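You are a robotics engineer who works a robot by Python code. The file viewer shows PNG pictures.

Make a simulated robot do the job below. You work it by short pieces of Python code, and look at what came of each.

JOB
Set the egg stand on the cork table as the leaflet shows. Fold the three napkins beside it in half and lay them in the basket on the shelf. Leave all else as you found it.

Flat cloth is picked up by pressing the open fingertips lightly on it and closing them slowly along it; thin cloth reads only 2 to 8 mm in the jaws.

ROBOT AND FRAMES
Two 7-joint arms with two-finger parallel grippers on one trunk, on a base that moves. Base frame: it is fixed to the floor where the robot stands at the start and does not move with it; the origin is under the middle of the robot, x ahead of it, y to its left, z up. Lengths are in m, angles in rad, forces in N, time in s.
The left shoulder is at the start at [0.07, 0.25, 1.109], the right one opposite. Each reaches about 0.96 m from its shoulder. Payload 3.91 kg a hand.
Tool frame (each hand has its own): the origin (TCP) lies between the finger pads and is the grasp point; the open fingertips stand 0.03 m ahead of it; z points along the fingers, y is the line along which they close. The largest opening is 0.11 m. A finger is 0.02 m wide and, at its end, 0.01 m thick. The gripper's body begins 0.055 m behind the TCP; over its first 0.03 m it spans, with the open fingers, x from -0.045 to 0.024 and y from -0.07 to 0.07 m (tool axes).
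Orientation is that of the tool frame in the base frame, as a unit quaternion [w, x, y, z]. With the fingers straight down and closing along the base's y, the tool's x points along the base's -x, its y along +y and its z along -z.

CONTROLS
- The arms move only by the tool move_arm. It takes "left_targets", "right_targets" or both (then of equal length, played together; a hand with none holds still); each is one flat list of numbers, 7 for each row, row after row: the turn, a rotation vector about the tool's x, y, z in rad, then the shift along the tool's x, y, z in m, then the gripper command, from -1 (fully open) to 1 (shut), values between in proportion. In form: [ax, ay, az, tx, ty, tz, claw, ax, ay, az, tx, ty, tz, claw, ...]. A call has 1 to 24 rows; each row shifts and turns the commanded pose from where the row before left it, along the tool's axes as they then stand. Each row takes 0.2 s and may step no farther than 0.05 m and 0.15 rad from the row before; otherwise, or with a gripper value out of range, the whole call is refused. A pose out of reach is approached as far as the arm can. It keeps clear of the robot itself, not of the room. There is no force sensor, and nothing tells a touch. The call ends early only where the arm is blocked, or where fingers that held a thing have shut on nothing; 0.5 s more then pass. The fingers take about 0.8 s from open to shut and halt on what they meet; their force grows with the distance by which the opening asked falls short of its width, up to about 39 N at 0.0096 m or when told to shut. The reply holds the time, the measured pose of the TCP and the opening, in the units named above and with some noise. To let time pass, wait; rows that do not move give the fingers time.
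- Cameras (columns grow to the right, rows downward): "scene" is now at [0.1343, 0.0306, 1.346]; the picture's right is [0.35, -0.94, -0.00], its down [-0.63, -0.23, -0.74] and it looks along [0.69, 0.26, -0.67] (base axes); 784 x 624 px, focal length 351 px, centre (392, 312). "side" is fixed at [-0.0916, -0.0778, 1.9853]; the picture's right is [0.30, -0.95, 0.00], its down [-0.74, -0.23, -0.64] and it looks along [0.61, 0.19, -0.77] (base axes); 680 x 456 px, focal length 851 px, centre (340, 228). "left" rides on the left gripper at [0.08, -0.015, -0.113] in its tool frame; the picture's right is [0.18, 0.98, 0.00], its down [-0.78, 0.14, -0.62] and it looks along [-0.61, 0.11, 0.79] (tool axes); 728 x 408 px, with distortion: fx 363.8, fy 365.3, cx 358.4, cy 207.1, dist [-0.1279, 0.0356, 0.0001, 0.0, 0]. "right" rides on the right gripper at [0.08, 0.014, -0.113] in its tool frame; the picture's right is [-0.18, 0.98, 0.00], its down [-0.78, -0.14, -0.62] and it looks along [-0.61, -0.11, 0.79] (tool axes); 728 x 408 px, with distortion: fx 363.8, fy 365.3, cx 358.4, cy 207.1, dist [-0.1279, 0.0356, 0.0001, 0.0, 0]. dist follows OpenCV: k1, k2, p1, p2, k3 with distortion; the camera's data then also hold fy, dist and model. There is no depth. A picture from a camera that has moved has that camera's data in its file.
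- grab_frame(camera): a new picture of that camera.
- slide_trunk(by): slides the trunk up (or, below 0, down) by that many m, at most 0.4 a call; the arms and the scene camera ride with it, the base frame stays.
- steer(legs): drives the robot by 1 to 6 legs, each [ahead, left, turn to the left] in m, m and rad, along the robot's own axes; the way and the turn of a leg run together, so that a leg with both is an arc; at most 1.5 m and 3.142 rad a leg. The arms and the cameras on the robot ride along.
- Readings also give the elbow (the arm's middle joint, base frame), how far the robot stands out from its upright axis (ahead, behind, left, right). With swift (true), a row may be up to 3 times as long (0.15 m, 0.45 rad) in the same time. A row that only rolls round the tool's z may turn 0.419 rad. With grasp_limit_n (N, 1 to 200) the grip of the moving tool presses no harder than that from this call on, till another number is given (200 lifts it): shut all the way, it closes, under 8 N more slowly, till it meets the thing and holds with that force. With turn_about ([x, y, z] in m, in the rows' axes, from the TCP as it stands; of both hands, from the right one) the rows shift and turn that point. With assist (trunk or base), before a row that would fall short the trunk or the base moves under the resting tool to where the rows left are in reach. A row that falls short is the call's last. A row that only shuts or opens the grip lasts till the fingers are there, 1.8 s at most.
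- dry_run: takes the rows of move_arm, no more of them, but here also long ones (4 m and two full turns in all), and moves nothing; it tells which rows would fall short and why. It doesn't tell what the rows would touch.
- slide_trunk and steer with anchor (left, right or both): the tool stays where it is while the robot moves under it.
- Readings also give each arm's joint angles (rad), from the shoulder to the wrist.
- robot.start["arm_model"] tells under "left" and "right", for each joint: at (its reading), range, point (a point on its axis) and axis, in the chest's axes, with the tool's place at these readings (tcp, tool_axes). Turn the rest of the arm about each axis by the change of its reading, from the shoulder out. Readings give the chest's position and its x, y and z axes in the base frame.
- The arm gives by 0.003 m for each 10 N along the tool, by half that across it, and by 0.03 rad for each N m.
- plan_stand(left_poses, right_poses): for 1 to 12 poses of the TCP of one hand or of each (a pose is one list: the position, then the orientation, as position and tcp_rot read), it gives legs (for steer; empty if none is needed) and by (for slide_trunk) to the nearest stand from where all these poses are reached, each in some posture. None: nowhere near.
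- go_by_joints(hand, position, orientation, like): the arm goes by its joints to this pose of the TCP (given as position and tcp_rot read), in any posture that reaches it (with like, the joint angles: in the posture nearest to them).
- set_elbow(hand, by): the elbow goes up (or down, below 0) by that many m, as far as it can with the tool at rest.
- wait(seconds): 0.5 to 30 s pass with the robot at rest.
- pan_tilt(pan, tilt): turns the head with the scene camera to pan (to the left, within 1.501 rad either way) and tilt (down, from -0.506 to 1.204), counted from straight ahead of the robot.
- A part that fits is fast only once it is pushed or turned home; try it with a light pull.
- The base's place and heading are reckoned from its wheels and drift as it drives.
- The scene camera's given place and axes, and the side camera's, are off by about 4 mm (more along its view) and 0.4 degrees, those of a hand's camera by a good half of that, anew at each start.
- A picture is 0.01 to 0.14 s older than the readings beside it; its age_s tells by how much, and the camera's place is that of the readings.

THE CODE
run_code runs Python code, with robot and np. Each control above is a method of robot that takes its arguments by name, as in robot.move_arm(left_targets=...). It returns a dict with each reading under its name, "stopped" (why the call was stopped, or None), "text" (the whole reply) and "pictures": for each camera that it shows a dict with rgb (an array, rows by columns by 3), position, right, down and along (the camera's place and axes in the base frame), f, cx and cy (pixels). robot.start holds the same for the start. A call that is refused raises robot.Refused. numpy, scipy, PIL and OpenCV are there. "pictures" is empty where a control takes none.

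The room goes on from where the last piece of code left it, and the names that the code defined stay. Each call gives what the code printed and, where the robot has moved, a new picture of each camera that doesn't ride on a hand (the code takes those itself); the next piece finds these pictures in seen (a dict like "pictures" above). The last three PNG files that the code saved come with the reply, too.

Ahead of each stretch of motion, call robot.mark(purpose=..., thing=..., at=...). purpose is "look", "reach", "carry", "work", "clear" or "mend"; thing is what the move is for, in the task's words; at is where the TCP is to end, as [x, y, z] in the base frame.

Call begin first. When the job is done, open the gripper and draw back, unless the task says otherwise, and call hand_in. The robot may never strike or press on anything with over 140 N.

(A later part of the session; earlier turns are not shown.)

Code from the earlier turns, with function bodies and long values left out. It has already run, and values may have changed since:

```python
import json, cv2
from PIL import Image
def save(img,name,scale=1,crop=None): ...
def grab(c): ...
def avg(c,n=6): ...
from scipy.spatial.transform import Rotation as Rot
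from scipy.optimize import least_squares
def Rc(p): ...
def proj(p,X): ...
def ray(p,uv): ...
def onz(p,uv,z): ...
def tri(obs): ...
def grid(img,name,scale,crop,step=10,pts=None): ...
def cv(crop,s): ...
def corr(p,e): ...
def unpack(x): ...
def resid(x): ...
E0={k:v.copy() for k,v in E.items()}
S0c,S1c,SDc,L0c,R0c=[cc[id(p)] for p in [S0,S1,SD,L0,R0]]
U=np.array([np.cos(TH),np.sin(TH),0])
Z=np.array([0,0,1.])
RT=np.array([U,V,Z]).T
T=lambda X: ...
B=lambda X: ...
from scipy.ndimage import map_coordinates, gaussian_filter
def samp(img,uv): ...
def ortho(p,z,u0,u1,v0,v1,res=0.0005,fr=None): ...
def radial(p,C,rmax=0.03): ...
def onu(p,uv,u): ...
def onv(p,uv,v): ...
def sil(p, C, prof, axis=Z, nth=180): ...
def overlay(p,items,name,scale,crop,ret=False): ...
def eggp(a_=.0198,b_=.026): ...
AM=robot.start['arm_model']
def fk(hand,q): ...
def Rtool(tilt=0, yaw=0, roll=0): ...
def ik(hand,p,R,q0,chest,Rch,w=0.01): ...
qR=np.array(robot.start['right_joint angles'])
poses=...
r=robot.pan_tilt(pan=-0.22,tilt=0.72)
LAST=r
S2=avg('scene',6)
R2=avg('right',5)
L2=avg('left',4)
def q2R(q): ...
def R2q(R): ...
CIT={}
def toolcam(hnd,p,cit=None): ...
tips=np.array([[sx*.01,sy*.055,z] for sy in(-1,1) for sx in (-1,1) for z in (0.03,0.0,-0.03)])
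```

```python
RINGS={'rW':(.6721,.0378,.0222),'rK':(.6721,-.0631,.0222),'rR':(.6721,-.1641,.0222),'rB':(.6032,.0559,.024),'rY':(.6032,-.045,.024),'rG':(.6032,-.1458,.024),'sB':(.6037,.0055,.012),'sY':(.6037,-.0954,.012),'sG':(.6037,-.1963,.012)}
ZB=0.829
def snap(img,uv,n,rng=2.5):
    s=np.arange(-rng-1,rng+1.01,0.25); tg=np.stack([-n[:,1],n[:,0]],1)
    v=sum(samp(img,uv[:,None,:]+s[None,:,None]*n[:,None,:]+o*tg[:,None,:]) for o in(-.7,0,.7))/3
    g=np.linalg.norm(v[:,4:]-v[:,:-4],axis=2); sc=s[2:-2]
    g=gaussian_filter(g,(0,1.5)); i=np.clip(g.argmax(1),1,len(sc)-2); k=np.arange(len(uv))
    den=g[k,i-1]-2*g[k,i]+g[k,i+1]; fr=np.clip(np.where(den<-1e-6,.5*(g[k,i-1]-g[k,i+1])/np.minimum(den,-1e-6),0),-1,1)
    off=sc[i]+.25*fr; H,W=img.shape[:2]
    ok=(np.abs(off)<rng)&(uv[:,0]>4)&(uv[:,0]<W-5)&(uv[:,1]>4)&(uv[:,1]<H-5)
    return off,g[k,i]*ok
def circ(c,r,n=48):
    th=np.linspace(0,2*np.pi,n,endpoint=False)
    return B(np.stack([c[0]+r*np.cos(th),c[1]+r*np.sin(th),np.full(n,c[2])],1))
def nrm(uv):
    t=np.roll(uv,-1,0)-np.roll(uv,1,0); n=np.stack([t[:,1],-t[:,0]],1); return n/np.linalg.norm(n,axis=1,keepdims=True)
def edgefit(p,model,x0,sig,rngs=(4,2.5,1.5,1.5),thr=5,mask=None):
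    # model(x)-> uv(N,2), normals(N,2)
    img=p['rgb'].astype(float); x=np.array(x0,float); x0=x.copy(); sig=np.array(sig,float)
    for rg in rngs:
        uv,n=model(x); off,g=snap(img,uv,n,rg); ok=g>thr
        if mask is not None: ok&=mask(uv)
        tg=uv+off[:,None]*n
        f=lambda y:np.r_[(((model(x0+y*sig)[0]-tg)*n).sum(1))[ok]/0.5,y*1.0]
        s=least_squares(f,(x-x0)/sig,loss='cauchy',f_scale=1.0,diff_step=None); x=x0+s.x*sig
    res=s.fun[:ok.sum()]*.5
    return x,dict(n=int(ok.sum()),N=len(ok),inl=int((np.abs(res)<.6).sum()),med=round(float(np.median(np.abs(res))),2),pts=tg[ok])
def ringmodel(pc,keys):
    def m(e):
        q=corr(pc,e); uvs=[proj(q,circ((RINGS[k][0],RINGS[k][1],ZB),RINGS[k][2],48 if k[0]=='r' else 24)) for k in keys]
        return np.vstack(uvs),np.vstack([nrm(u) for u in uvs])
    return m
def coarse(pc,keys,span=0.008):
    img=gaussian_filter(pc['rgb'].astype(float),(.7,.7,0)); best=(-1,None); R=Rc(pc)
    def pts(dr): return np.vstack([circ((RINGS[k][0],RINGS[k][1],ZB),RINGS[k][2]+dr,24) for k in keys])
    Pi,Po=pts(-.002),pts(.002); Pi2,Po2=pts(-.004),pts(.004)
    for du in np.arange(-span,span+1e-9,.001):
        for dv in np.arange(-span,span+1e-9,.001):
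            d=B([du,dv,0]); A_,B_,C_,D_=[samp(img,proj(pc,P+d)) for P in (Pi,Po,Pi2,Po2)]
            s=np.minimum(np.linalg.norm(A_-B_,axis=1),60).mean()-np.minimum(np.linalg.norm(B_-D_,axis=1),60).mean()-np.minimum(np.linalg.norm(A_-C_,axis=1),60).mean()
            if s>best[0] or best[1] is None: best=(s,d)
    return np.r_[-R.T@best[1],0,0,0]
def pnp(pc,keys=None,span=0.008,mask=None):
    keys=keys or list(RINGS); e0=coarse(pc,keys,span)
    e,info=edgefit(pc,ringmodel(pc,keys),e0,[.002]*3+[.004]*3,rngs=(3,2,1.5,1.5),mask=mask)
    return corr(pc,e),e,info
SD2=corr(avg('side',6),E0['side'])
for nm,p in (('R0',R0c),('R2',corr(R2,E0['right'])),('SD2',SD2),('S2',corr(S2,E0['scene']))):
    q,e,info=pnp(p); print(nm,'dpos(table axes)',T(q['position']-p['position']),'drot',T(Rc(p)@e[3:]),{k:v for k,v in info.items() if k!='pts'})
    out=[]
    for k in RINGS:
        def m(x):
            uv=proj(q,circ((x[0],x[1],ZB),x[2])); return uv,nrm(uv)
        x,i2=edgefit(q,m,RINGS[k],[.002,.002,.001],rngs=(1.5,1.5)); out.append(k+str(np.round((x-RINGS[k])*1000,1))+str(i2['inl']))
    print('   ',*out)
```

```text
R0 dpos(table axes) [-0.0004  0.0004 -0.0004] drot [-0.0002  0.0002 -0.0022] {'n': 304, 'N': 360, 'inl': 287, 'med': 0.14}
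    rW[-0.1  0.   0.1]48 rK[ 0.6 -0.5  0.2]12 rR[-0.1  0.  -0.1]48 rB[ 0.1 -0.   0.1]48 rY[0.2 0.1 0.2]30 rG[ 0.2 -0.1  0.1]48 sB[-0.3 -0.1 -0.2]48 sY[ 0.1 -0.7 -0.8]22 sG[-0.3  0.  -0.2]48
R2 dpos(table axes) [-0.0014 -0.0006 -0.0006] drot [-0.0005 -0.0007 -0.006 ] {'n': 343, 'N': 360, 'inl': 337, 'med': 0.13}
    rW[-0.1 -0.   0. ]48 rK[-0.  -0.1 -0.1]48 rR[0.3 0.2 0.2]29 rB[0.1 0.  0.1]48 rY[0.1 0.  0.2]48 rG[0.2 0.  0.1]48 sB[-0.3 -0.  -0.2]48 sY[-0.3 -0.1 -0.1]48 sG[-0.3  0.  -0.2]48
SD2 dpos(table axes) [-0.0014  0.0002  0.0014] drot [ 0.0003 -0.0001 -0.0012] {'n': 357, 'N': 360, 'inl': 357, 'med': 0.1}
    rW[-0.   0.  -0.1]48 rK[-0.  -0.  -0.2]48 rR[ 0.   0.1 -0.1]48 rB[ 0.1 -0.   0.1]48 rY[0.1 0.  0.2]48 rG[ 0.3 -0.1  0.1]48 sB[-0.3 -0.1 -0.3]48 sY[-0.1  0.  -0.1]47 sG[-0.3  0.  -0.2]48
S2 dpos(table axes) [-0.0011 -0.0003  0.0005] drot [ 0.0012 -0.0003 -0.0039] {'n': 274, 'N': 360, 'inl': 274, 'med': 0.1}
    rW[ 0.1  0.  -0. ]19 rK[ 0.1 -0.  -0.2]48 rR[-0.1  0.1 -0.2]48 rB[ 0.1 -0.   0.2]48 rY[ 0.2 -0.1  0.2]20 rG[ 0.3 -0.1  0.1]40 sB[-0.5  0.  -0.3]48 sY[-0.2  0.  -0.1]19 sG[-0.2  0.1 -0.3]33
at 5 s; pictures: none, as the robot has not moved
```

```python
for k in ['rB','rY','rG','sB','sY','sG']: RINGS[k]=(.6034,RINGS[k][1],RINGS[k][2]+(.0001 if k[0]=='r' else -.0002))
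R2c,_,_=pnp(corr(R2,E0['right']))
for k,ri in (('rW',.016),('rK',.016),('rB',.018),('rY',.018),('rG',.018)):
    c_=RINGS[k]; topc=proj(R2c,circ((c_[0],c_[1],ZB),ri-.0015)).astype(np.float32)
    def m(x):
        uv=proj(R2c,circ((c_[0],c_[1],ZB-x[0]),ri,96)); return uv,nrm(uv)
    mask=lambda uv:np.array([cv2.pointPolygonTest(topc,(float(a_),float(b_)),False)>0 for a_,b_ in uv])
    x,i2=edgefit(R2c,m,[.024],[.004],thr=2,mask=mask); print(k,x,i2['n'],i2['inl'])
# true camera in tool
CITc={}
for hnd in('right','left'):
    t,R=CIT[hnd]; t=np.array([.0796,.0145 if hnd=='right' else -.0145,-.1126]); CIT[hnd]=(t,R); e=E0[hnd]
    CITc[hnd]=(t+R@e[:3],R@Rot.from_rotvec(e[3:]).as_matrix())
tp=np.array([[sx*.0093,sy*.054,.03] for sy in(-1,1) for sx in (1,-1)])
print(proj(toolcam('right',R2,CITc),tp),'obs (235.7,161),(249.7,193.5),(478.8,122),(478.4,160)')
def toolpose(hnd,p,cit):
    t,R=cit[hnd]; Rt=Rc(p)@R.T; return p['position']-Rt@t,Rt
# ---- paths
from scipy.spatial.transform import Slerp
def gcmd(w): return float(np.clip(1-2*w/0.11,-1,1))
def plan(start,wps):
    """start=(p,R,g); wps: dict(p,R,g,v (m/row),r (corner radius)); returns list of (p,R,g)"""
    P=[np.array(start[0],float)]; Rs=[start[1]]; Gs=[start[2]]; Vs=[]; rad=[0]
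    for w in wps:
        P.append(np.array(w.get('p',P[-1]),float)); Rs.append(w.get('R',Rs[-1])); Gs.append(w.get('g',Gs[-1])); Vs.append(w.get('v',.042)); rad.append(w.get('r',.02))
    n=len(wps); L=[np.linalg.norm(P[i+1]-P[i]) for i in range(n)]
    A=[np.linalg.norm(Rot.from_matrix(Rs[i].T@Rs[i+1]).as_rotvec()) for i in range(n)]
    s=np.linspace(0,n,n*200+1); pos=np.stack([np.interp(s,range(n+1),[p[j] for p in P]) for j in range(3)],1)
    for i in range(1,n):
        if L[i-1]<1e-6 or L[i]<1e-6: continue
        d=min(rad[i],.5*L[i-1],.5*L[i])
        if d<=0: continue
        a0,a1=d/L[i-1],d/L[i]; m=(s>=i-a0)&(s<=i+a1); t=np.where(s[m]<i,.5*(s[m]-i+a0)/a0,.5+.5*(s[m]-i)/a1)[:,None]
        pos[m]=(1-t)**2*(P[i]+(P[i-1]-P[i])*a0)+2*t*(1-t)*P[i]+t*t*(P[i]+(P[i+1]-P[i])*a1)
    seg=np.minimum(s[:-1].astype(int),n-1); ds=np.linalg.norm(np.diff(pos,axis=0),axis=1)
    dt=np.maximum(ds/np.array(Vs)[seg],np.array(A)[seg]/200/0.125)+1e-9
    tt=np.r_[0,np.cumsum(dt)]; Tt=tt[-1]
    # ease in/out over about one row
    N=max(1,int(np.ceil(Tt+(1.0 if Tt>1.5 else 0)-1e-6))); w=np.ones(N)
    if N>2: w[0]=w[-1]=.5
    tk=np.cumsum(w)/w.sum()*Tt; sk=np.clip(np.interp(tk,tt,s),0,n)
    sl=Slerp(range(n+1),Rot.from_matrix(np.array(Rs)))
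    return [(np.array([np.interp(x,s,pos[:,j]) for j in range(3)]),sl(x).as_matrix(),float(np.interp(x,range(n+1),Gs))) for x in sk]
def torows(start,poses):
    rows=[]; p,R=start[0],start[1]
    for p2,R2_,g in poses:
        rows.append(list(Rot.from_matrix(R.T@R2_).as_rotvec())+list(R.T@(p2-p))+[g]); p,R=p2,R2_
    return rows
CMD={}
def sync(hnd,g):
    p=avg(hnd,3); a_,b_=toolpose(hnd,p,CIT); CMD[hnd]=(a_,b_,g)
def run(hnd,poses,**kw):
    global LAST
    for i in range(0,len(poses),24):
        ch=poses[i:i+24]; rows=torows(CMD[hnd],ch)
        r=robot.move_arm(**{hnd+'_targets':[float(v) for row in rows for v in row]},**kw); LAST=r; CMD[hnd]=ch[-1]
        e=np.array(r[hnd+'_position'])-ch[-1][0]; er=Rot.from_matrix(q2R(r[hnd+'_tcp_rot'])@ch[-1][1].T).as_rotvec()
        print(f"{hnd} {len(ch)} rows t={r['time_s']} pos(T)={T(r[hnd+'_position'])} err mm={np.round(T(e)*1000,1)} rot={np.round(T(er),3)} gap={r[hnd+'_finger_gap']} stop={r['stopped']} q={r[hnd+'_joint angles']}")
        if r['stopped']: print(r['text']); raise RuntimeError('stopped')
    return r
def go(hnd,wps,**kw): return run(hnd,plan(CMD[hnd],wps),**kw)
def grip(hnd,g,**kw): return run(hnd,[(CMD[hnd][0],CMD[hnd][1],g)],**kw)
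# ---- clearance model
def boxes(hnd,w):
    s=1 if hnd=='right' else -1; h_=w/2; bs=[]
    for y0,y1,z0,z1 in((h_,h_+.010,.004,.03),(h_,h_+.015,-.06,.004)):
        bs+= [((-.01,y0,z0),(.01,y1,z1)),((-.01,-y1,z0),(.01,-y0,z1))]
    yb=max(.064,h_+.015)
    bs+=[((-.045,-yb,-.12),(.026,yb,-.055)),((-.047,-.047,-.24),(.047,.047,-.12)),((.05,s*.015-.025,-.15),(.11,s*.015+.025,-.10))]
    return np.array(bs)
def solidpts(c,prof):
    zs=np.arange(prof[0][0],prof[-1][0]+1e-6,.003); rs=np.interp(zs,[p[0] for p in prof],[p[1] for p in prof])
    return np.vstack([circ((c[0],c[1],c[2]+z_),r_,24) for z_,r_ in list(zip(zs,rs))+[prof[-1]]])
def slab(u0,u1,v0,v1,z0,z1,st=.006):
    g=np.meshgrid(*[np.linspace(a_,b_,max(1,int(abs(b_-a_)/st)+1)) for a_,b_ in((u0,u1),(v0,v1),(z0,z1))]); return B(np.stack([x.ravel() for x in g],1))
SHK=[(0,.014),(.058,.014),(.061,.012),(.063,.008),(.064,.001)]
CUP=[(0,.015),(.002,.016),(.025,.016),(.043,.021),(.055,.0218)]
EGG=eggp(.020,.0272)
def spoonpts(c):
    th=np.linspace(0,2*np.pi,24)
    return np.vstack([solidpts(c,[(0,.004),(.09,.004)]),B(np.stack([np.full(24,c[0]),c[1]+.0125*np.cos(th),c[2]+.104+.018*np.sin(th)],1))])
POS={'white':[.8433,-.0234,.803],'red':[.8203,.0479,.803],'black':[.8445,-.2398,.803],'cupG':[.8507,.1033,.803],'cupY':[.8587,-.0751,.803],'cupB':[.8515,-.1509,.803],
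     'egg1':[.915,.0793,.847],'egg2':[.915,.014,.847],'egg3':[.9158,-.051,.847],'spG':[.918,-.1318,.803],'spB':[.918,-.182,.803],'spY':[.917,-.2322,.803]}
def prof(k): return CUP if k.startswith('cup') else EGG if k.startswith('egg') else SHK
FIX={'wall':slab(.970,.970,-.35,.2,.8,1.2),'shelf':np.vstack([slab(.742,.97,.16,.16,1.12,1.138),slab(.742,.97,.16,.3,1.12,1.12),slab(.955,.97,.16,.16,1.01,1.12),slab(.76,.8,.172,.172,1.14,1.3)]),'board':slab(.564,.703,-.224,.098,.829,.829,.004),'rack':slab(.885,.955,-.265,.13,.826,.826,.004)}
def clear(hnd,start,poses,skip=(),off=np.zeros(3),w=None):
    obs=dict(FIX); obs.update({k:(spoonpts(v) if k.startswith('sp') else solidpts(v,prof(k))) for k,v in POS.items() if k not in skip})
    res={}; prev=start
    for ps in poses:
        for t in(.33,.66,1):
            p=prev[0]+(ps[0]-prev[0])*t+off; R=ps[1]; bs=boxes(hnd,w if w is not None else (1-ps[2])*.055)
            for k,P in obs.items():
                Q=(P-p)@R; d=np.linalg.norm(np.maximum(np.maximum(bs[:,None,0]-Q,Q-bs[:,None,1]),0),axis=2).min()
                res[k]=min(res.get(k,1),d)
        prev=ps
    return {k:round(float(v)*1000,1) for k,v in res.items() if v<.02}
sync('right',-1); sync('left',-1)
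print(CMD['right'][0],LAST['right_position'])
def tcp(gp,R,d=.016): return B(gp)-R[:,2]*d
for k,t_,y_,w_,z_ in(('white',20,-30,.042,.850),('white',20,-20,.042,.850),('red',20,10,.044,.85),('black',20,0,.046,.85)):
    R=Rtool(t_,y_); ps=(tcp(POS[k][:2]+[z_],R),R,gcmd(w_)); print(k,y_,clear('right',ps,[ps]))
```

```text
rW [0.0235] 32 32
rK [0.0236] 29 29
rB [0.0228] 35 34
rY [0.0233] 35 34
rG [0.0234] 29 29
[[236.6599 160.6327]
 [250.7535 193.6365]
 [479.4578 121.501 ]
 [478.9701 159.3176]] obs (235.7,161),(249.7,193.5),(478.8,122),(478.4,160)
[0.5456 0.1456 1.0283] [0.5453, 0.1455, 1.0288]
white -30 {'rack': 19.9, 'white': 7.0, 'cupY': 6.1}
white -20 {'white': 7.1, 'cupY': 3.2}
red 10 {'red': 8.1, 'cupG': 10.9}
black 0 {'black': 9.0}
at 5 s; pictures: none, as the robot has not moved
```

```python
Rg=Rtool(20,-30); pg=tcp(POS['white'][:2]+[.851],Rg)
hov=pg-Rg[:,2]*.03+Z*.025
robot.mark(purpose="reach",thing="white shaker",at=pg.tolist())
ps=plan(CMD['right'],[dict(p=hov,R=Rg,g=gcmd(.042))])
print(len(ps),clear('right',CMD['right'],ps))
run('right',ps)
H=avg('right',4); Hc=corr(H,E0['right'])
print(T(toolpose('right',H,CIT)[0]-hov))
def items(keys): return [(B(POS[k]),prof(k)) for k in keys]
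overlay(Hc,items(['white','red','cupY','cupB','cupG','egg1','egg2','egg3']),'a.png',2,(0,0,728,408))
```

```text
8 {}
right 8 rows t=7.2 pos(T)=[ 0.8289 -0.0146  0.92  ] err mm=[-0.8  0.9  0.8] rot=[ 0.002 -0.    -0.002] gap=0.042 stop=None q=[1.618, 0.384, -1.676, 1.271, -1.852, 1.445, -1.703]
[-0.0003  0.001   0.0003]
at 7 s; pictures: scene, side, a.png
```

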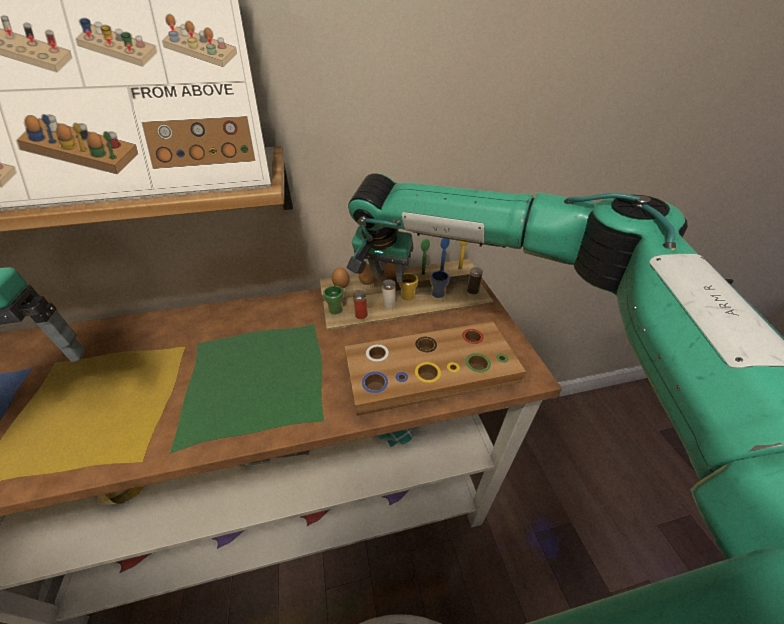

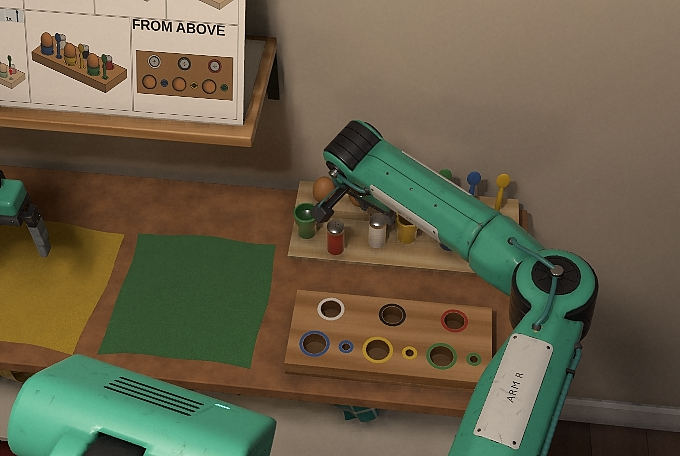

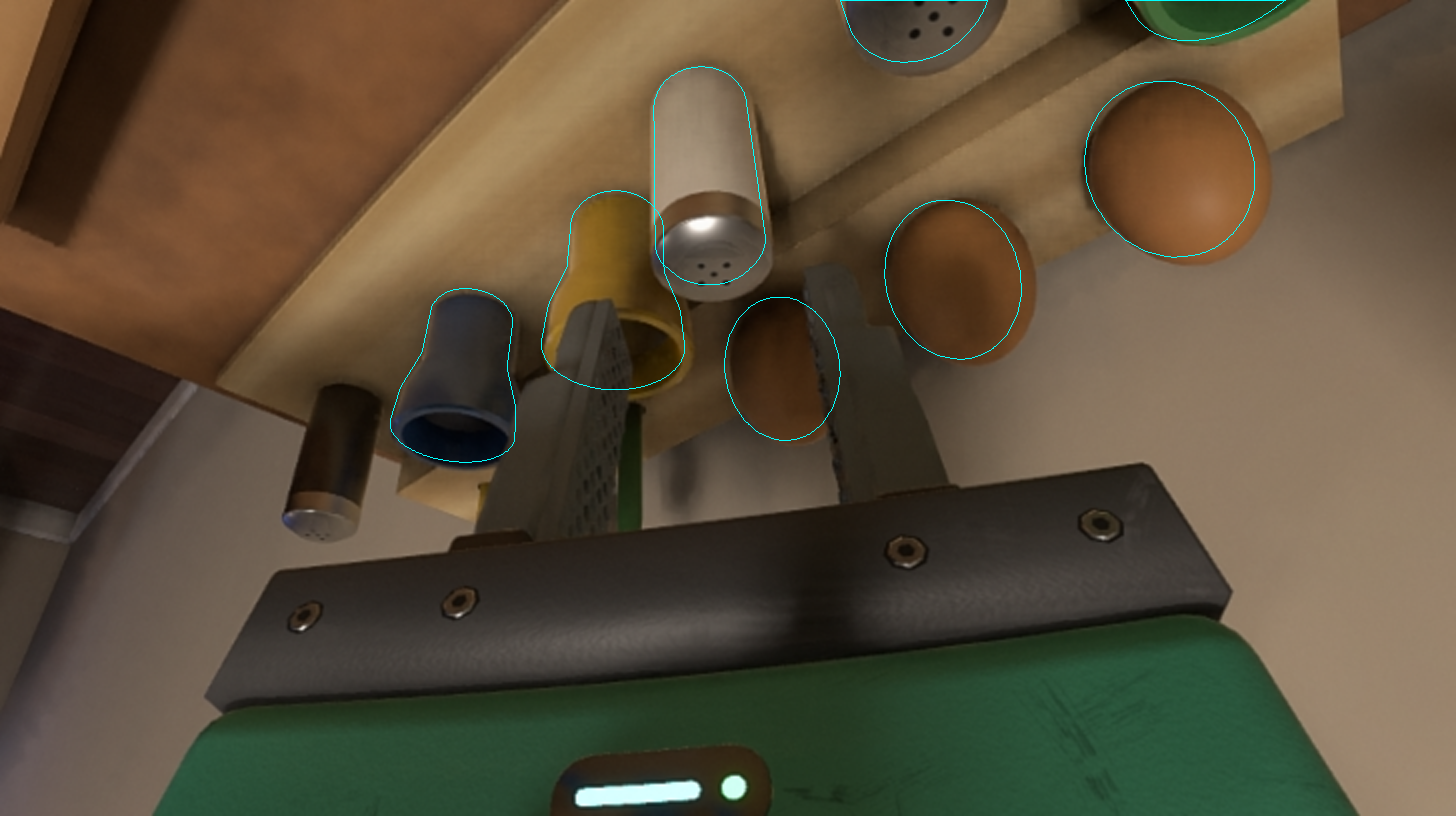

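```python
from scipy.spatial import cKDTree
def resamp(pr,n=70):
    pr=np.array(pr,float); s=np.r_[0,np.cumsum(np.linalg.norm(np.diff(pr,axis=0),axis=1))]
    return pr,s
NT=96; THs=np.linspace(0,2*np.pi,NT,endpoint=False)
def surf(c,pr,ax=(0,0),sub=None):
    # c in table axes, ax = lean (du/dz, dv/dz) ; returns [nz,NT,3] base frame
    pr=np.array(pr,float)
    if sub is not None: pr=np.vstack([np.linspace(pr[i],pr[i+1],sub[i],endpoint=False) for i in range(len(pr)-1)]+[pr[-1:]])
    Rl=Rot.from_rotvec([-ax[1],ax[0],0]).as_matrix()
    L=np.stack([np.outer(pr[:,1],np.cos(THs)),np.outer(pr[:,1],np.sin(THs)),np.outer(pr[:,0],np.ones(NT))],-1)
    return (L@Rl.T+np.array(c))@RT.T
def shk_s(c,h=.064,r=.014,ax=(0,0),dome=.006): return surf(c,[(0,r-.0008),(.0008,r),(h-dome,r),(h-dome*.55,r*.88),(h-dome*.2,r*.6),(h,.001)],ax,[1,50,3,3,3])
def cup_s(c,h=.055,rt=.0218,rf=.016,z1=.025,z2=.043,r2=.021,ax=(0,0)): return surf(c,[(0,rf-.001),(.001,rf),(z1,rf),(z2,r2),(h-.001,rt),(h,rt-.001)],ax,[1,22,18,10,1])
def egg_s(c,a_=.020,b_=.0272,k=0.,ax=(0,0)): return surf(c,[(b_*np.sin(t),a_*np.cos(t)*(1-k*np.sin(t))) for t in np.linspace(-1.56,1.56,60)],ax)
def raster(p,S,sc=3):
    H_,W_=p['rgb'].shape[:2]; uv=proj(p,S.reshape(-1,3)).reshape(S.shape[:2]+(2,))
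    m=np.zeros((H_*sc,W_*sc),np.uint8); q=(((np.clip(uv,-2000,2000)+.5)*sc-.5)*16).astype(np.int32)
    for i in range(len(S)-1): cv2.fillConvexPoly(m,cv2.convexHull(q[i:i+2].reshape(-1,2)),255,8,4)
    return m,uv
def outline(p,S,sc=3,step=5):
    m,uv=raster(p,S,sc); cn,_=cv2.findContours(m,cv2.RETR_EXTERNAL,cv2.CHAIN_APPROX_NONE)
    if not cn: return np.zeros(0,int),np.zeros((0,2))
    c_=(max(cn,key=len)[:,0].astype(float)+.5)/sc-.5; cs=gaussian_filter(c_,(5,0),mode='wrap'); n=-nrm(cs)
    if ((cs-cs.mean(0))*n).sum()<0: n=-n
    cs,n=cs[::step],n[::step]; fl=uv.reshape(-1,2); d,ii=cKDTree(fl).query(cs,k=12)
    sc_=((fl[ii]-cs[:,None])*n[:,None]).sum(2)-.25*d; idx=ii[np.arange(len(ii)),sc_.argmax(1)]
    return idx,n
def handmask(p,hnd,w):
    # pixels hidden by the own gripper in its camera
    q=toolcam(hnd,p,CITc); m=np.zeros(p['rgb'].shape[:2],np.uint8)
    for lo,hi in boxes(hnd,w)[:4]:
        P=np.array([[x,y,z] for x in(lo[0],hi[0]) for y in(lo[1],hi[1]) for z in(lo[2],hi[2])]); cv2.fillConvexPoly(m,cv2.convexHull(proj(q,P).astype(np.int32)),255)
    pl=[(130,284),(575,228),(728,228),(728,408),(60,408)] if hnd=='right' else [(150,226),(590,282),(660,408),(0,408),(0,226)]
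    cv2.fillPoly(m,[np.array(pl,np.int32)],255)
    return cv2.dilate(m,np.ones((7,7),np.uint8))>0
def mfit(model,x0,sig,obs,rngs=(5,3,2,1.5),thr=3,masks={},show=None):
    """model(x)->(cams dict, surfaces dict); obs: list of (cam key, [surface keys])"""
    x0=np.array(x0,float); x=x0.copy(); sig=np.array(sig,float)
    for rg in rngs:
        cams_,Ss=model(x); data=[]
        for ck,sks in obs:
            p=cams_[ck]; img=p['rgb'].astype(float); H_,W_=img.shape[:2]
            order=sorted(sks,key=lambda k:np.linalg.norm(Ss[k].reshape(-1,3).mean(0)-p['position'])); occ=masks.get(ck,np.zeros((H_,W_),bool)).copy()
            for k in order:
                idx,n=outline(p,Ss[k])
                if len(idx):
                    uv=proj(p,Ss[k].reshape(-1,3)[idx]); off,g=snap(img,uv,n,rg if 'dist' in p else min(rg,2))
                    ok=(g>thr)&~occ[np.clip(uv[:,1].round().astype(int),0,H_-1),np.clip(uv[:,0].round().astype(int),0,W_-1)]
                    data.append((ck,k,idx[ok],n[ok],(uv+off[:,None]*n)[ok]))
                occ|=cv2.dilate(raster(p,Ss[k],1)[0],np.ones((3,3),np.uint8))>0
        def f(y):
            c2,S2_=model(x0+y*sig)
            return np.concatenate([((proj(c2[ck],S2_[k].reshape(-1,3)[idx])-tg)*n).sum(1)/.6 for ck,k,idx,n,tg in data if len(idx)]+[y])
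        s=least_squares(f,(x-x0)/sig,loss='cauchy',f_scale=1.0 if rg<3 else 2.5,max_nfev=15); x=x0+s.x*sig
    cams_,Ss=model(x); info={}
    for ck,k,idx,n,tg in data:
        if len(idx):
            e=((proj(cams_[ck],Ss[k].reshape(-1,3)[idx])-tg)*n).sum(1); info[ck,k]=(len(e),int((np.abs(e)<.7).sum()))
    return x,info
def draw(p,Ss,name=None,scale=2,crop=None,rings=False):
    H_,W_=p['rgb'].shape[:2]; crop=crop or (0,0,W_,H_)
    a=cv2.resize(p['rgb'][crop[1]:crop[3],crop[0]:crop[2]],None,fx=scale,fy=scale,interpolation=cv2.INTER_CUBIC).copy()
    pts=[proj(p,S.reshape(-1,3)[outline(p,S)[0]]) for S in Ss if len(outline(p,S)[0])]
    if rings: pts+=[proj(p,circ((v[0],v[1],ZB),v[2])) for v in RINGS.values()]
    for uv in pts:
        for u_,v_ in (uv-np.array(crop[:2])+.5)*scale-.5:
            if 0<=u_<a.shape[1] and 0<=v_<a.shape[0]: cv2.circle(a,(int(round(u_)),int(round(v_))),1 if scale>2 else 0,(0,255,255),-1)
    if name: Image.fromarray(a).save(name)
    return a
def shiftcam(p,d,rv=(0,0,0),about=None):
    q=dict(p); Rr=Rot.from_rotvec(B(rv)).as_matrix(); ab=p['position'] if about is None else about
    q['position']=Rr@(p['position']-ab)+ab+B(d); q['right'],q['down'],q['along']=(Rr@Rc(p)).T; return q
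SDp,_,_=pnp(SDc,[k for k in RINGS if k not in('rR','rG','sG')]); S1p,_,_=pnp(S1c,[k for k in RINGS if k not in('rG','sG')]); S0p,_,_=pnp(S0c)
keys=['white','red','black','cupG','cupY','cupB','egg1','egg2','egg3']
def model(x):
    d=x[:6]; sh=x[6:17]; P=x[17:].reshape(-1,2)
    cams_={'H':shiftcam(Hc,d[:3],d[3:]),'SD':SDc,'S1':S1c,'S0':S0c,'L0':L0c,'R0':R0c}
    Ss={}
    for k,p in zip(keys,P):
        Ss[k]=shk_s((*p,sh[0]),sh[1],sh[2],dome=sh[10]) if k in keys[:3] else cup_s((*p,sh[0]),sh[3],sh[4],sh[5],r2=sh[4]-.0008) if k[0]=='c' else egg_s((*p,sh[6]),sh[7],sh[8],sh[9])
    return cams_,Ss
x0=np.r_[-.001,0,-.003,0,0,-.004, .803,.065,.014,.056,.0218,.016,.847,.020,.0272,0,.006, np.ravel([POS[k][:2] for k in keys])]
sg=np.r_[[.003]*3,[.004]*3, .002,.002,.0005,.002,.001,.0005,.002,.001,.001,.05,.002,[.002]*18]
x,info=mfit(model,x0,sg,[('H',keys),('SD',[k for k in keys if k!='black']),('S1',keys),('S0',[k for k in keys if k!='black'])],masks={'H':handmask(H,'right',.042)})
print(x[:6],x[6:17]); print(dict(zip(keys,np.round(x[17:].reshape(-1,2),4).tolist()))); print(info)
cm,Ss=model(x); draw(cm['H'],list(Ss.values()),'a.png',3,(120,0,660,290)); draw(cm['SD'],list(Ss.values()),'b.png',7,(285,160,525,270))
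```

```text
[-0.0013 -0.0012 -0.0037 -0.0057 -0.0022 -0.0014] [0.8051 0.0654 0.015  0.0529 0.0227 0.0172 0.8445 0.0215 0.0284 0.0683 0.004 ]
{'white': [0.8404, -0.0237], 'red': [0.8163, 0.0473], 'black': [0.8431, -0.2399], 'cupG': [0.8498, 0.103], 'cupY': [0.8583, -0.0751], 'cupB': [0.8512, -0.1514], 'egg1': [0.9174, 0.0795], 'egg2': [0.9175, 0.0141], 'egg3': [0.9176, -0.0509]}
{('H', 'red'): (60, 58), ('H', 'white'): (173, 166), ('H', 'cupG'): (47, 47), ('H', 'egg1'): (153, 152), ('H', 'egg2'): (119, 113), ('H', 'cupY'): (77, 53), ('H', 'egg3'): (58, 54), ('H', 'cupB'): (81, 63), ('H', 'black'): (121, 105), ('SD', 'red'): (49, 40), ('SD', 'white'): (50, 46), ('SD', 'cupB'): (50, 40), ('SD', 'cupY'): (51, 35), ('SD', 'cupG'): (45, 31), ('SD', 'egg3'): (34, 31), ('SD', 'egg2'): (39, 37), ('SD', 'egg1'): (38, 36), ('S1', 'red'): (49, 38), ('S1', 'white'): (41, 34), ('S1', 'cupG'): (41, 33), ('S1', 'cupY'): (49, 35), ('S1', 'cupB'): (55, 46), ('S1', 'black'): (58, 52), ('S1', 'egg2'): (37, 31), ('S1', 'egg1'): (30, 28), ('S1', 'egg3'): (27, 27), ('S0', 'red'): (38, 33), ('S0', 'white'): (34, 25), ('S0', 'cupG'): (38, 29), ('S0', 'cupY'): (38, 29), ('S0', 'cupB'): (44, 35), ('S0', 'egg2'): (32, 31), ('S0', 'egg3'): (21, 21), ('S0', 'egg1'): (24, 24)}
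at 7 s; pictures: a.png, b.png
```

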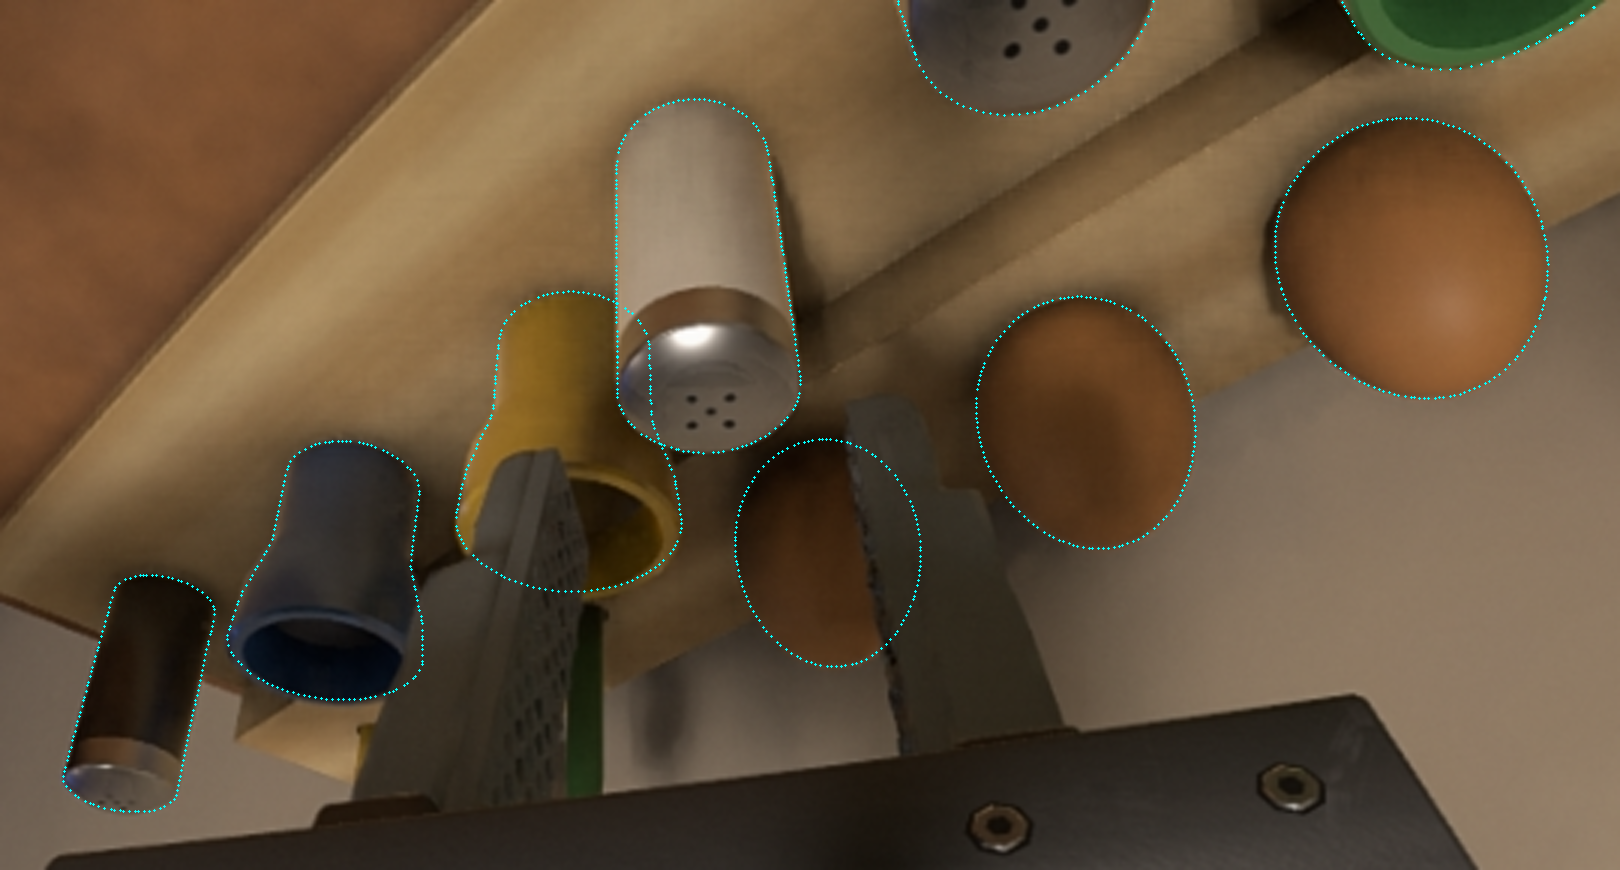

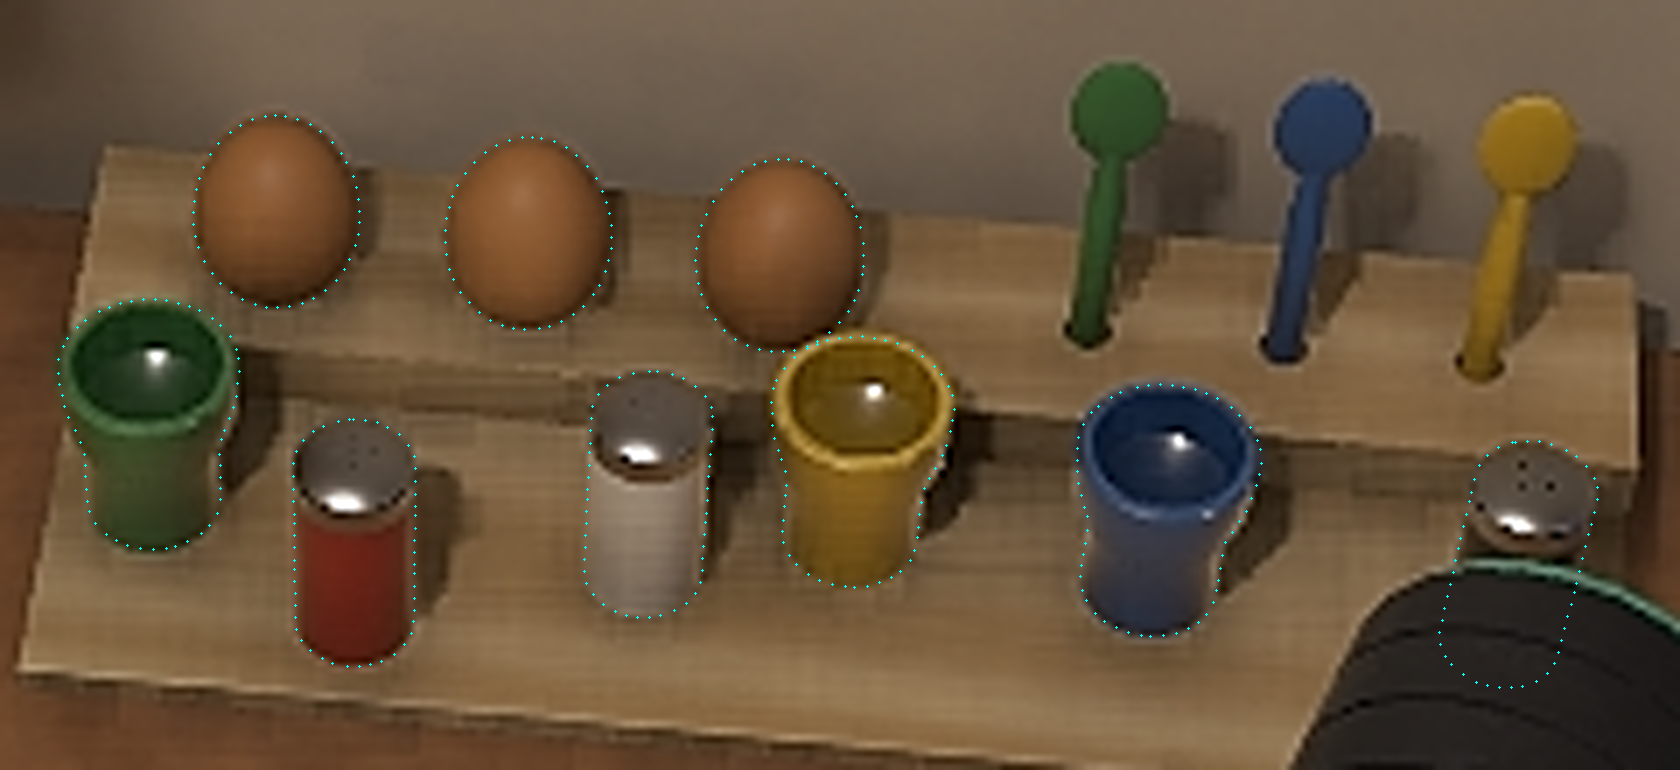

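```python
SH=dict(h=.0654,r=.015,dome=.004); CP=dict(h=.053,rt=.0227,rf=.0172,r2=.022); EG=dict(a_=.0215,b_=.0284,k=.068)
SHK=[(0,.015),(.0614,.015),(.0635,.013),(.0654,.001)]; CUP=[(0,.016),(.001,.017),(.025,.0172),(.043,.022),(.053,.0227)]; EGG=eggp(.0215,.0284)
for k,p in zip(keys,x[17:].reshape(-1,2)): POS[k]=[p[0],p[1],.8445 if k[0]=='e' else .805]
def S_of(k,c=None,ax=(0,0)):
    c=POS[k] if c is None else c
    return cup_s(c,ax=ax,**CP) if k.startswith('cup') else egg_s(c,ax=ax,**EG) if k.startswith('egg') else shk_s(c,ax=ax,**SH)
H1=cm['H']; H1told=Hc
pt,Rt=toolpose('right',H1,CITc); OFF=pt-CMD['right'][0]; print('off',T(OFF),T(Rot.from_matrix(Rt@CMD['right'][1].T).as_rotvec()))
pg=tcp(POS['white'][:2]+[.853],Rg)
ps=plan(CMD['right'],[dict(p=pg-Rg[:,2]*.02-OFF,v=.025),dict(p=pg-OFF,v=.015)])
print(len(ps),clear('right',CMD['right'],ps,off=OFF))
run('right',ps)
Ha=avg('right',3)
grip('right',1,grasp_limit_n=15)
Hb=avg('right',4)
Image.fromarray(np.vstack([cv2.resize(p['rgb'][:300,150:600],None,fx=2.5,fy=2.5,interpolation=cv2.INTER_CUBIC) for p in(Ha,Hb)])).save('a.png')
```

```text
off [-0.0015 -0.0007 -0.0028] [-0.0056 -0.0028 -0.0027]
4 {'white': 5.9, 'cupY': 6.9}
right 4 rows t=8.4 pos(T)=[ 0.8362 -0.0202  0.872 ] err mm=[-0.9  0.1  1.2] rot=[ 0.002 -0.    -0.002] gap=0.042 stop=None q=[1.555, 0.375, -1.7, 1.23, -1.89, 1.377, -1.707]
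right 1 rows t=9.4 pos(T)=[ 0.8358 -0.0197  0.8719] err mm=[-1.3  0.6  1.1] rot=[-0.001  0.003 -0.   ] gap=0.0294 stop=None q=[1.555, 0.374, -1.7, 1.229, -1.888, 1.381, -1.709]
at 9 s; pictures: scene, side, a.png
```

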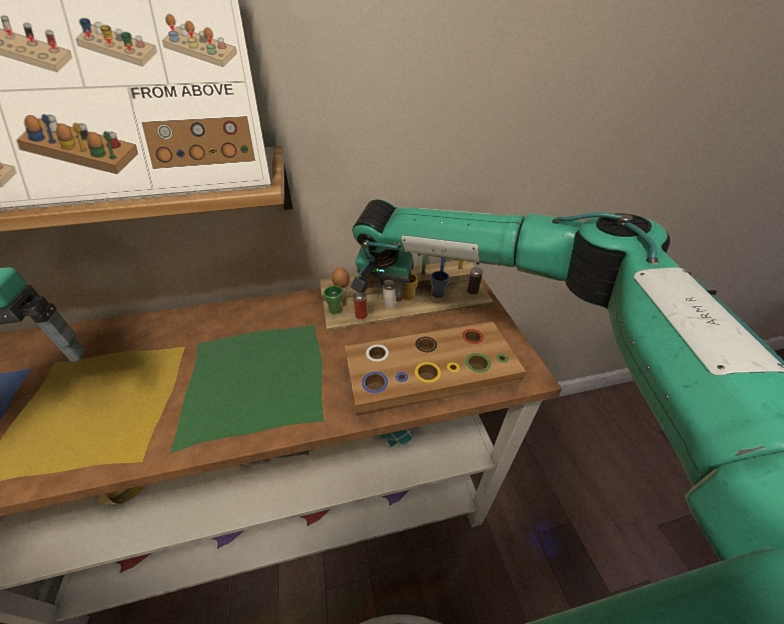

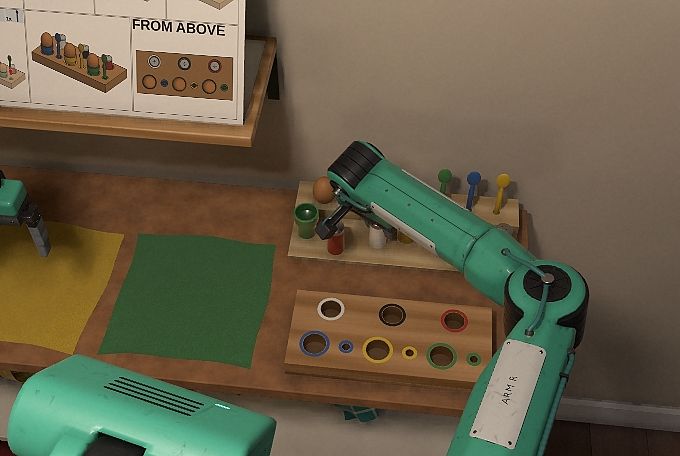

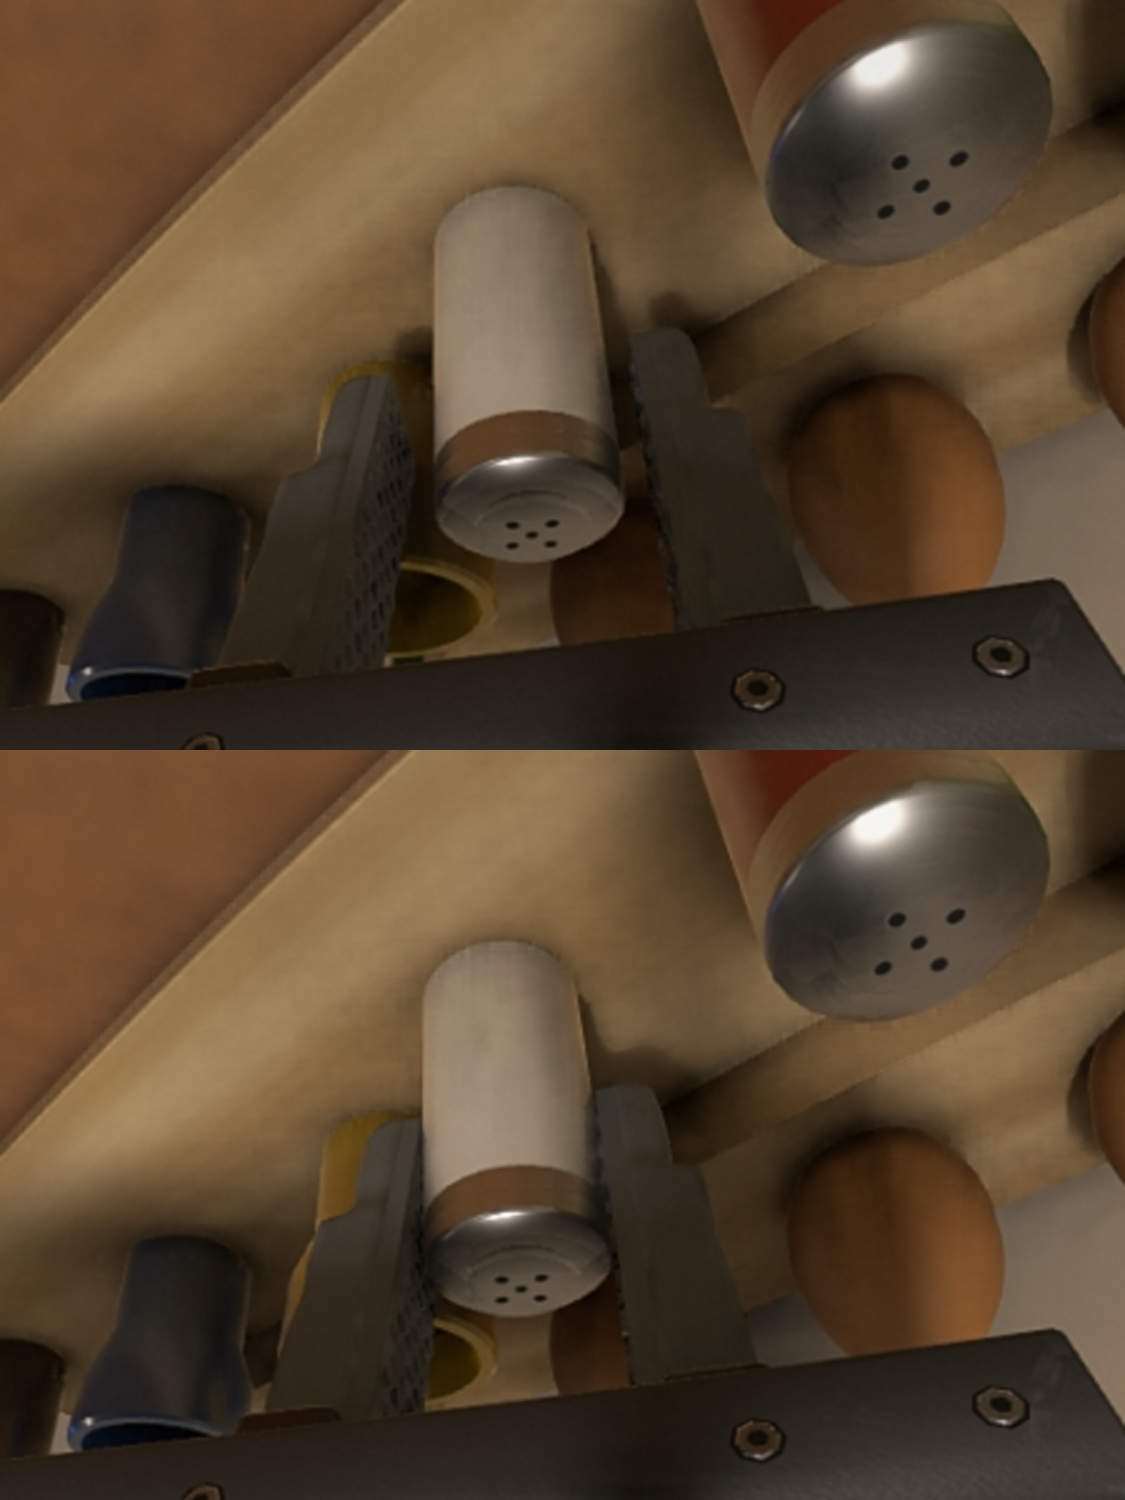

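```python
Hac=corr(Ha,E0['right']); Hbc=corr(Hb,E0['right'])
def model(x):
    d=x[:6]; sh=x[6:17]; P=x[17:35].reshape(-1,2); d2=x[35:]
    cams_={'H':shiftcam(H1told,d[:3],d[3:]),'Ha':shiftcam(shiftcam(Hac,d[:3],d[3:],H1told['position']),d2[:3],d2[3:]),'SD':SDc,'S1':S1c,'S0':S0c}
    Ss={}
    for k,p in zip(keys,P):
        Ss[k]=shk_s((*p,sh[0]),sh[1],sh[2],dome=sh[10]) if k in keys[:3] else cup_s((*p,sh[0]),sh[3],sh[4],sh[5],r2=sh[4]-.0008) if k[0]=='c' else egg_s((*p,sh[6]),sh[7],sh[8],sh[9])
    return cams_,Ss
x2,info=mfit(model,np.r_[x,np.zeros(6)],np.r_[sg,[.0003]*3,[.0015]*3],[('H',keys),('Ha',keys),('SD',[k for k in keys if k!='black']),('S1',keys),('S0',[k for k in keys if k!='black'])],masks={'H':handmask(H,'right',.042),'Ha':handmask(H,'right',.042)},rngs=(3,2,1.5))
print(x2[:6],x2[6:17],x2[35:]); print({k:v for k,v in info.items() if k[0]=='Ha'})
cm,Ss=model(x2); draw(cm['Ha'],list(Ss.values()),'a.png',3,(120,0,660,290))
robot.mark(purpose="carry",thing="white shaker",at=tcp([.6721,.0378,.8535],Rtool(20,-10)).tolist())
Rp=Rtool(20,-10); p0=CMD['right'][0]
ph=tcp([.6721,.0378,.8535+.0235+.008],Rp)+B([.0014,.0006,.001])
ps=plan(CMD['right'],[dict(p=p0+Z*.055,v=.028,r=.025),dict(p=ph+Z*.012+U*.02,R=Rp,v=.04,r=.02),dict(p=ph,v=.02)])
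print(len(ps),clear('right',CMD['right'],ps,skip=['white'],off=OFF,w=.03))
run('right',ps)
Hh=avg('right',5); save(Hh,'b.png',2)
```

```text
[-0.0011 -0.0012 -0.0033 -0.0049  0.     -0.001 ] [0.8049 0.0655 0.0151 0.0538 0.0224 0.0168 0.8441 0.0216 0.0284 0.0772 0.0042] [-0.      0.0002 -0.0003 -0.0003  0.0019 -0.0003]
{('Ha', 'red'): (146, 137), ('Ha', 'white'): (224, 221), ('Ha', 'cupG'): (72, 60), ('Ha', 'cupY'): (24, 15), ('Ha', 'egg1'): (192, 160), ('Ha', 'egg2'): (81, 70), ('Ha', 'egg3'): (15, 15), ('Ha', 'cupB'): (71, 55), ('Ha', 'black'): (62, 52)}
8 {'cupY': 7.0}
right 8 rows t=11.4 pos(T)=[0.6675 0.0399 0.9022] err mm=[-0.6  0.6  1.2] rot=[-0.004  0.004  0.001] gap=0.0294 stop=None q=[1.613, 0.515, -1.691, 1.864, -1.916, 1.454, -1.587]
at 11 s; pictures: scene, side, a.png, b.png
```

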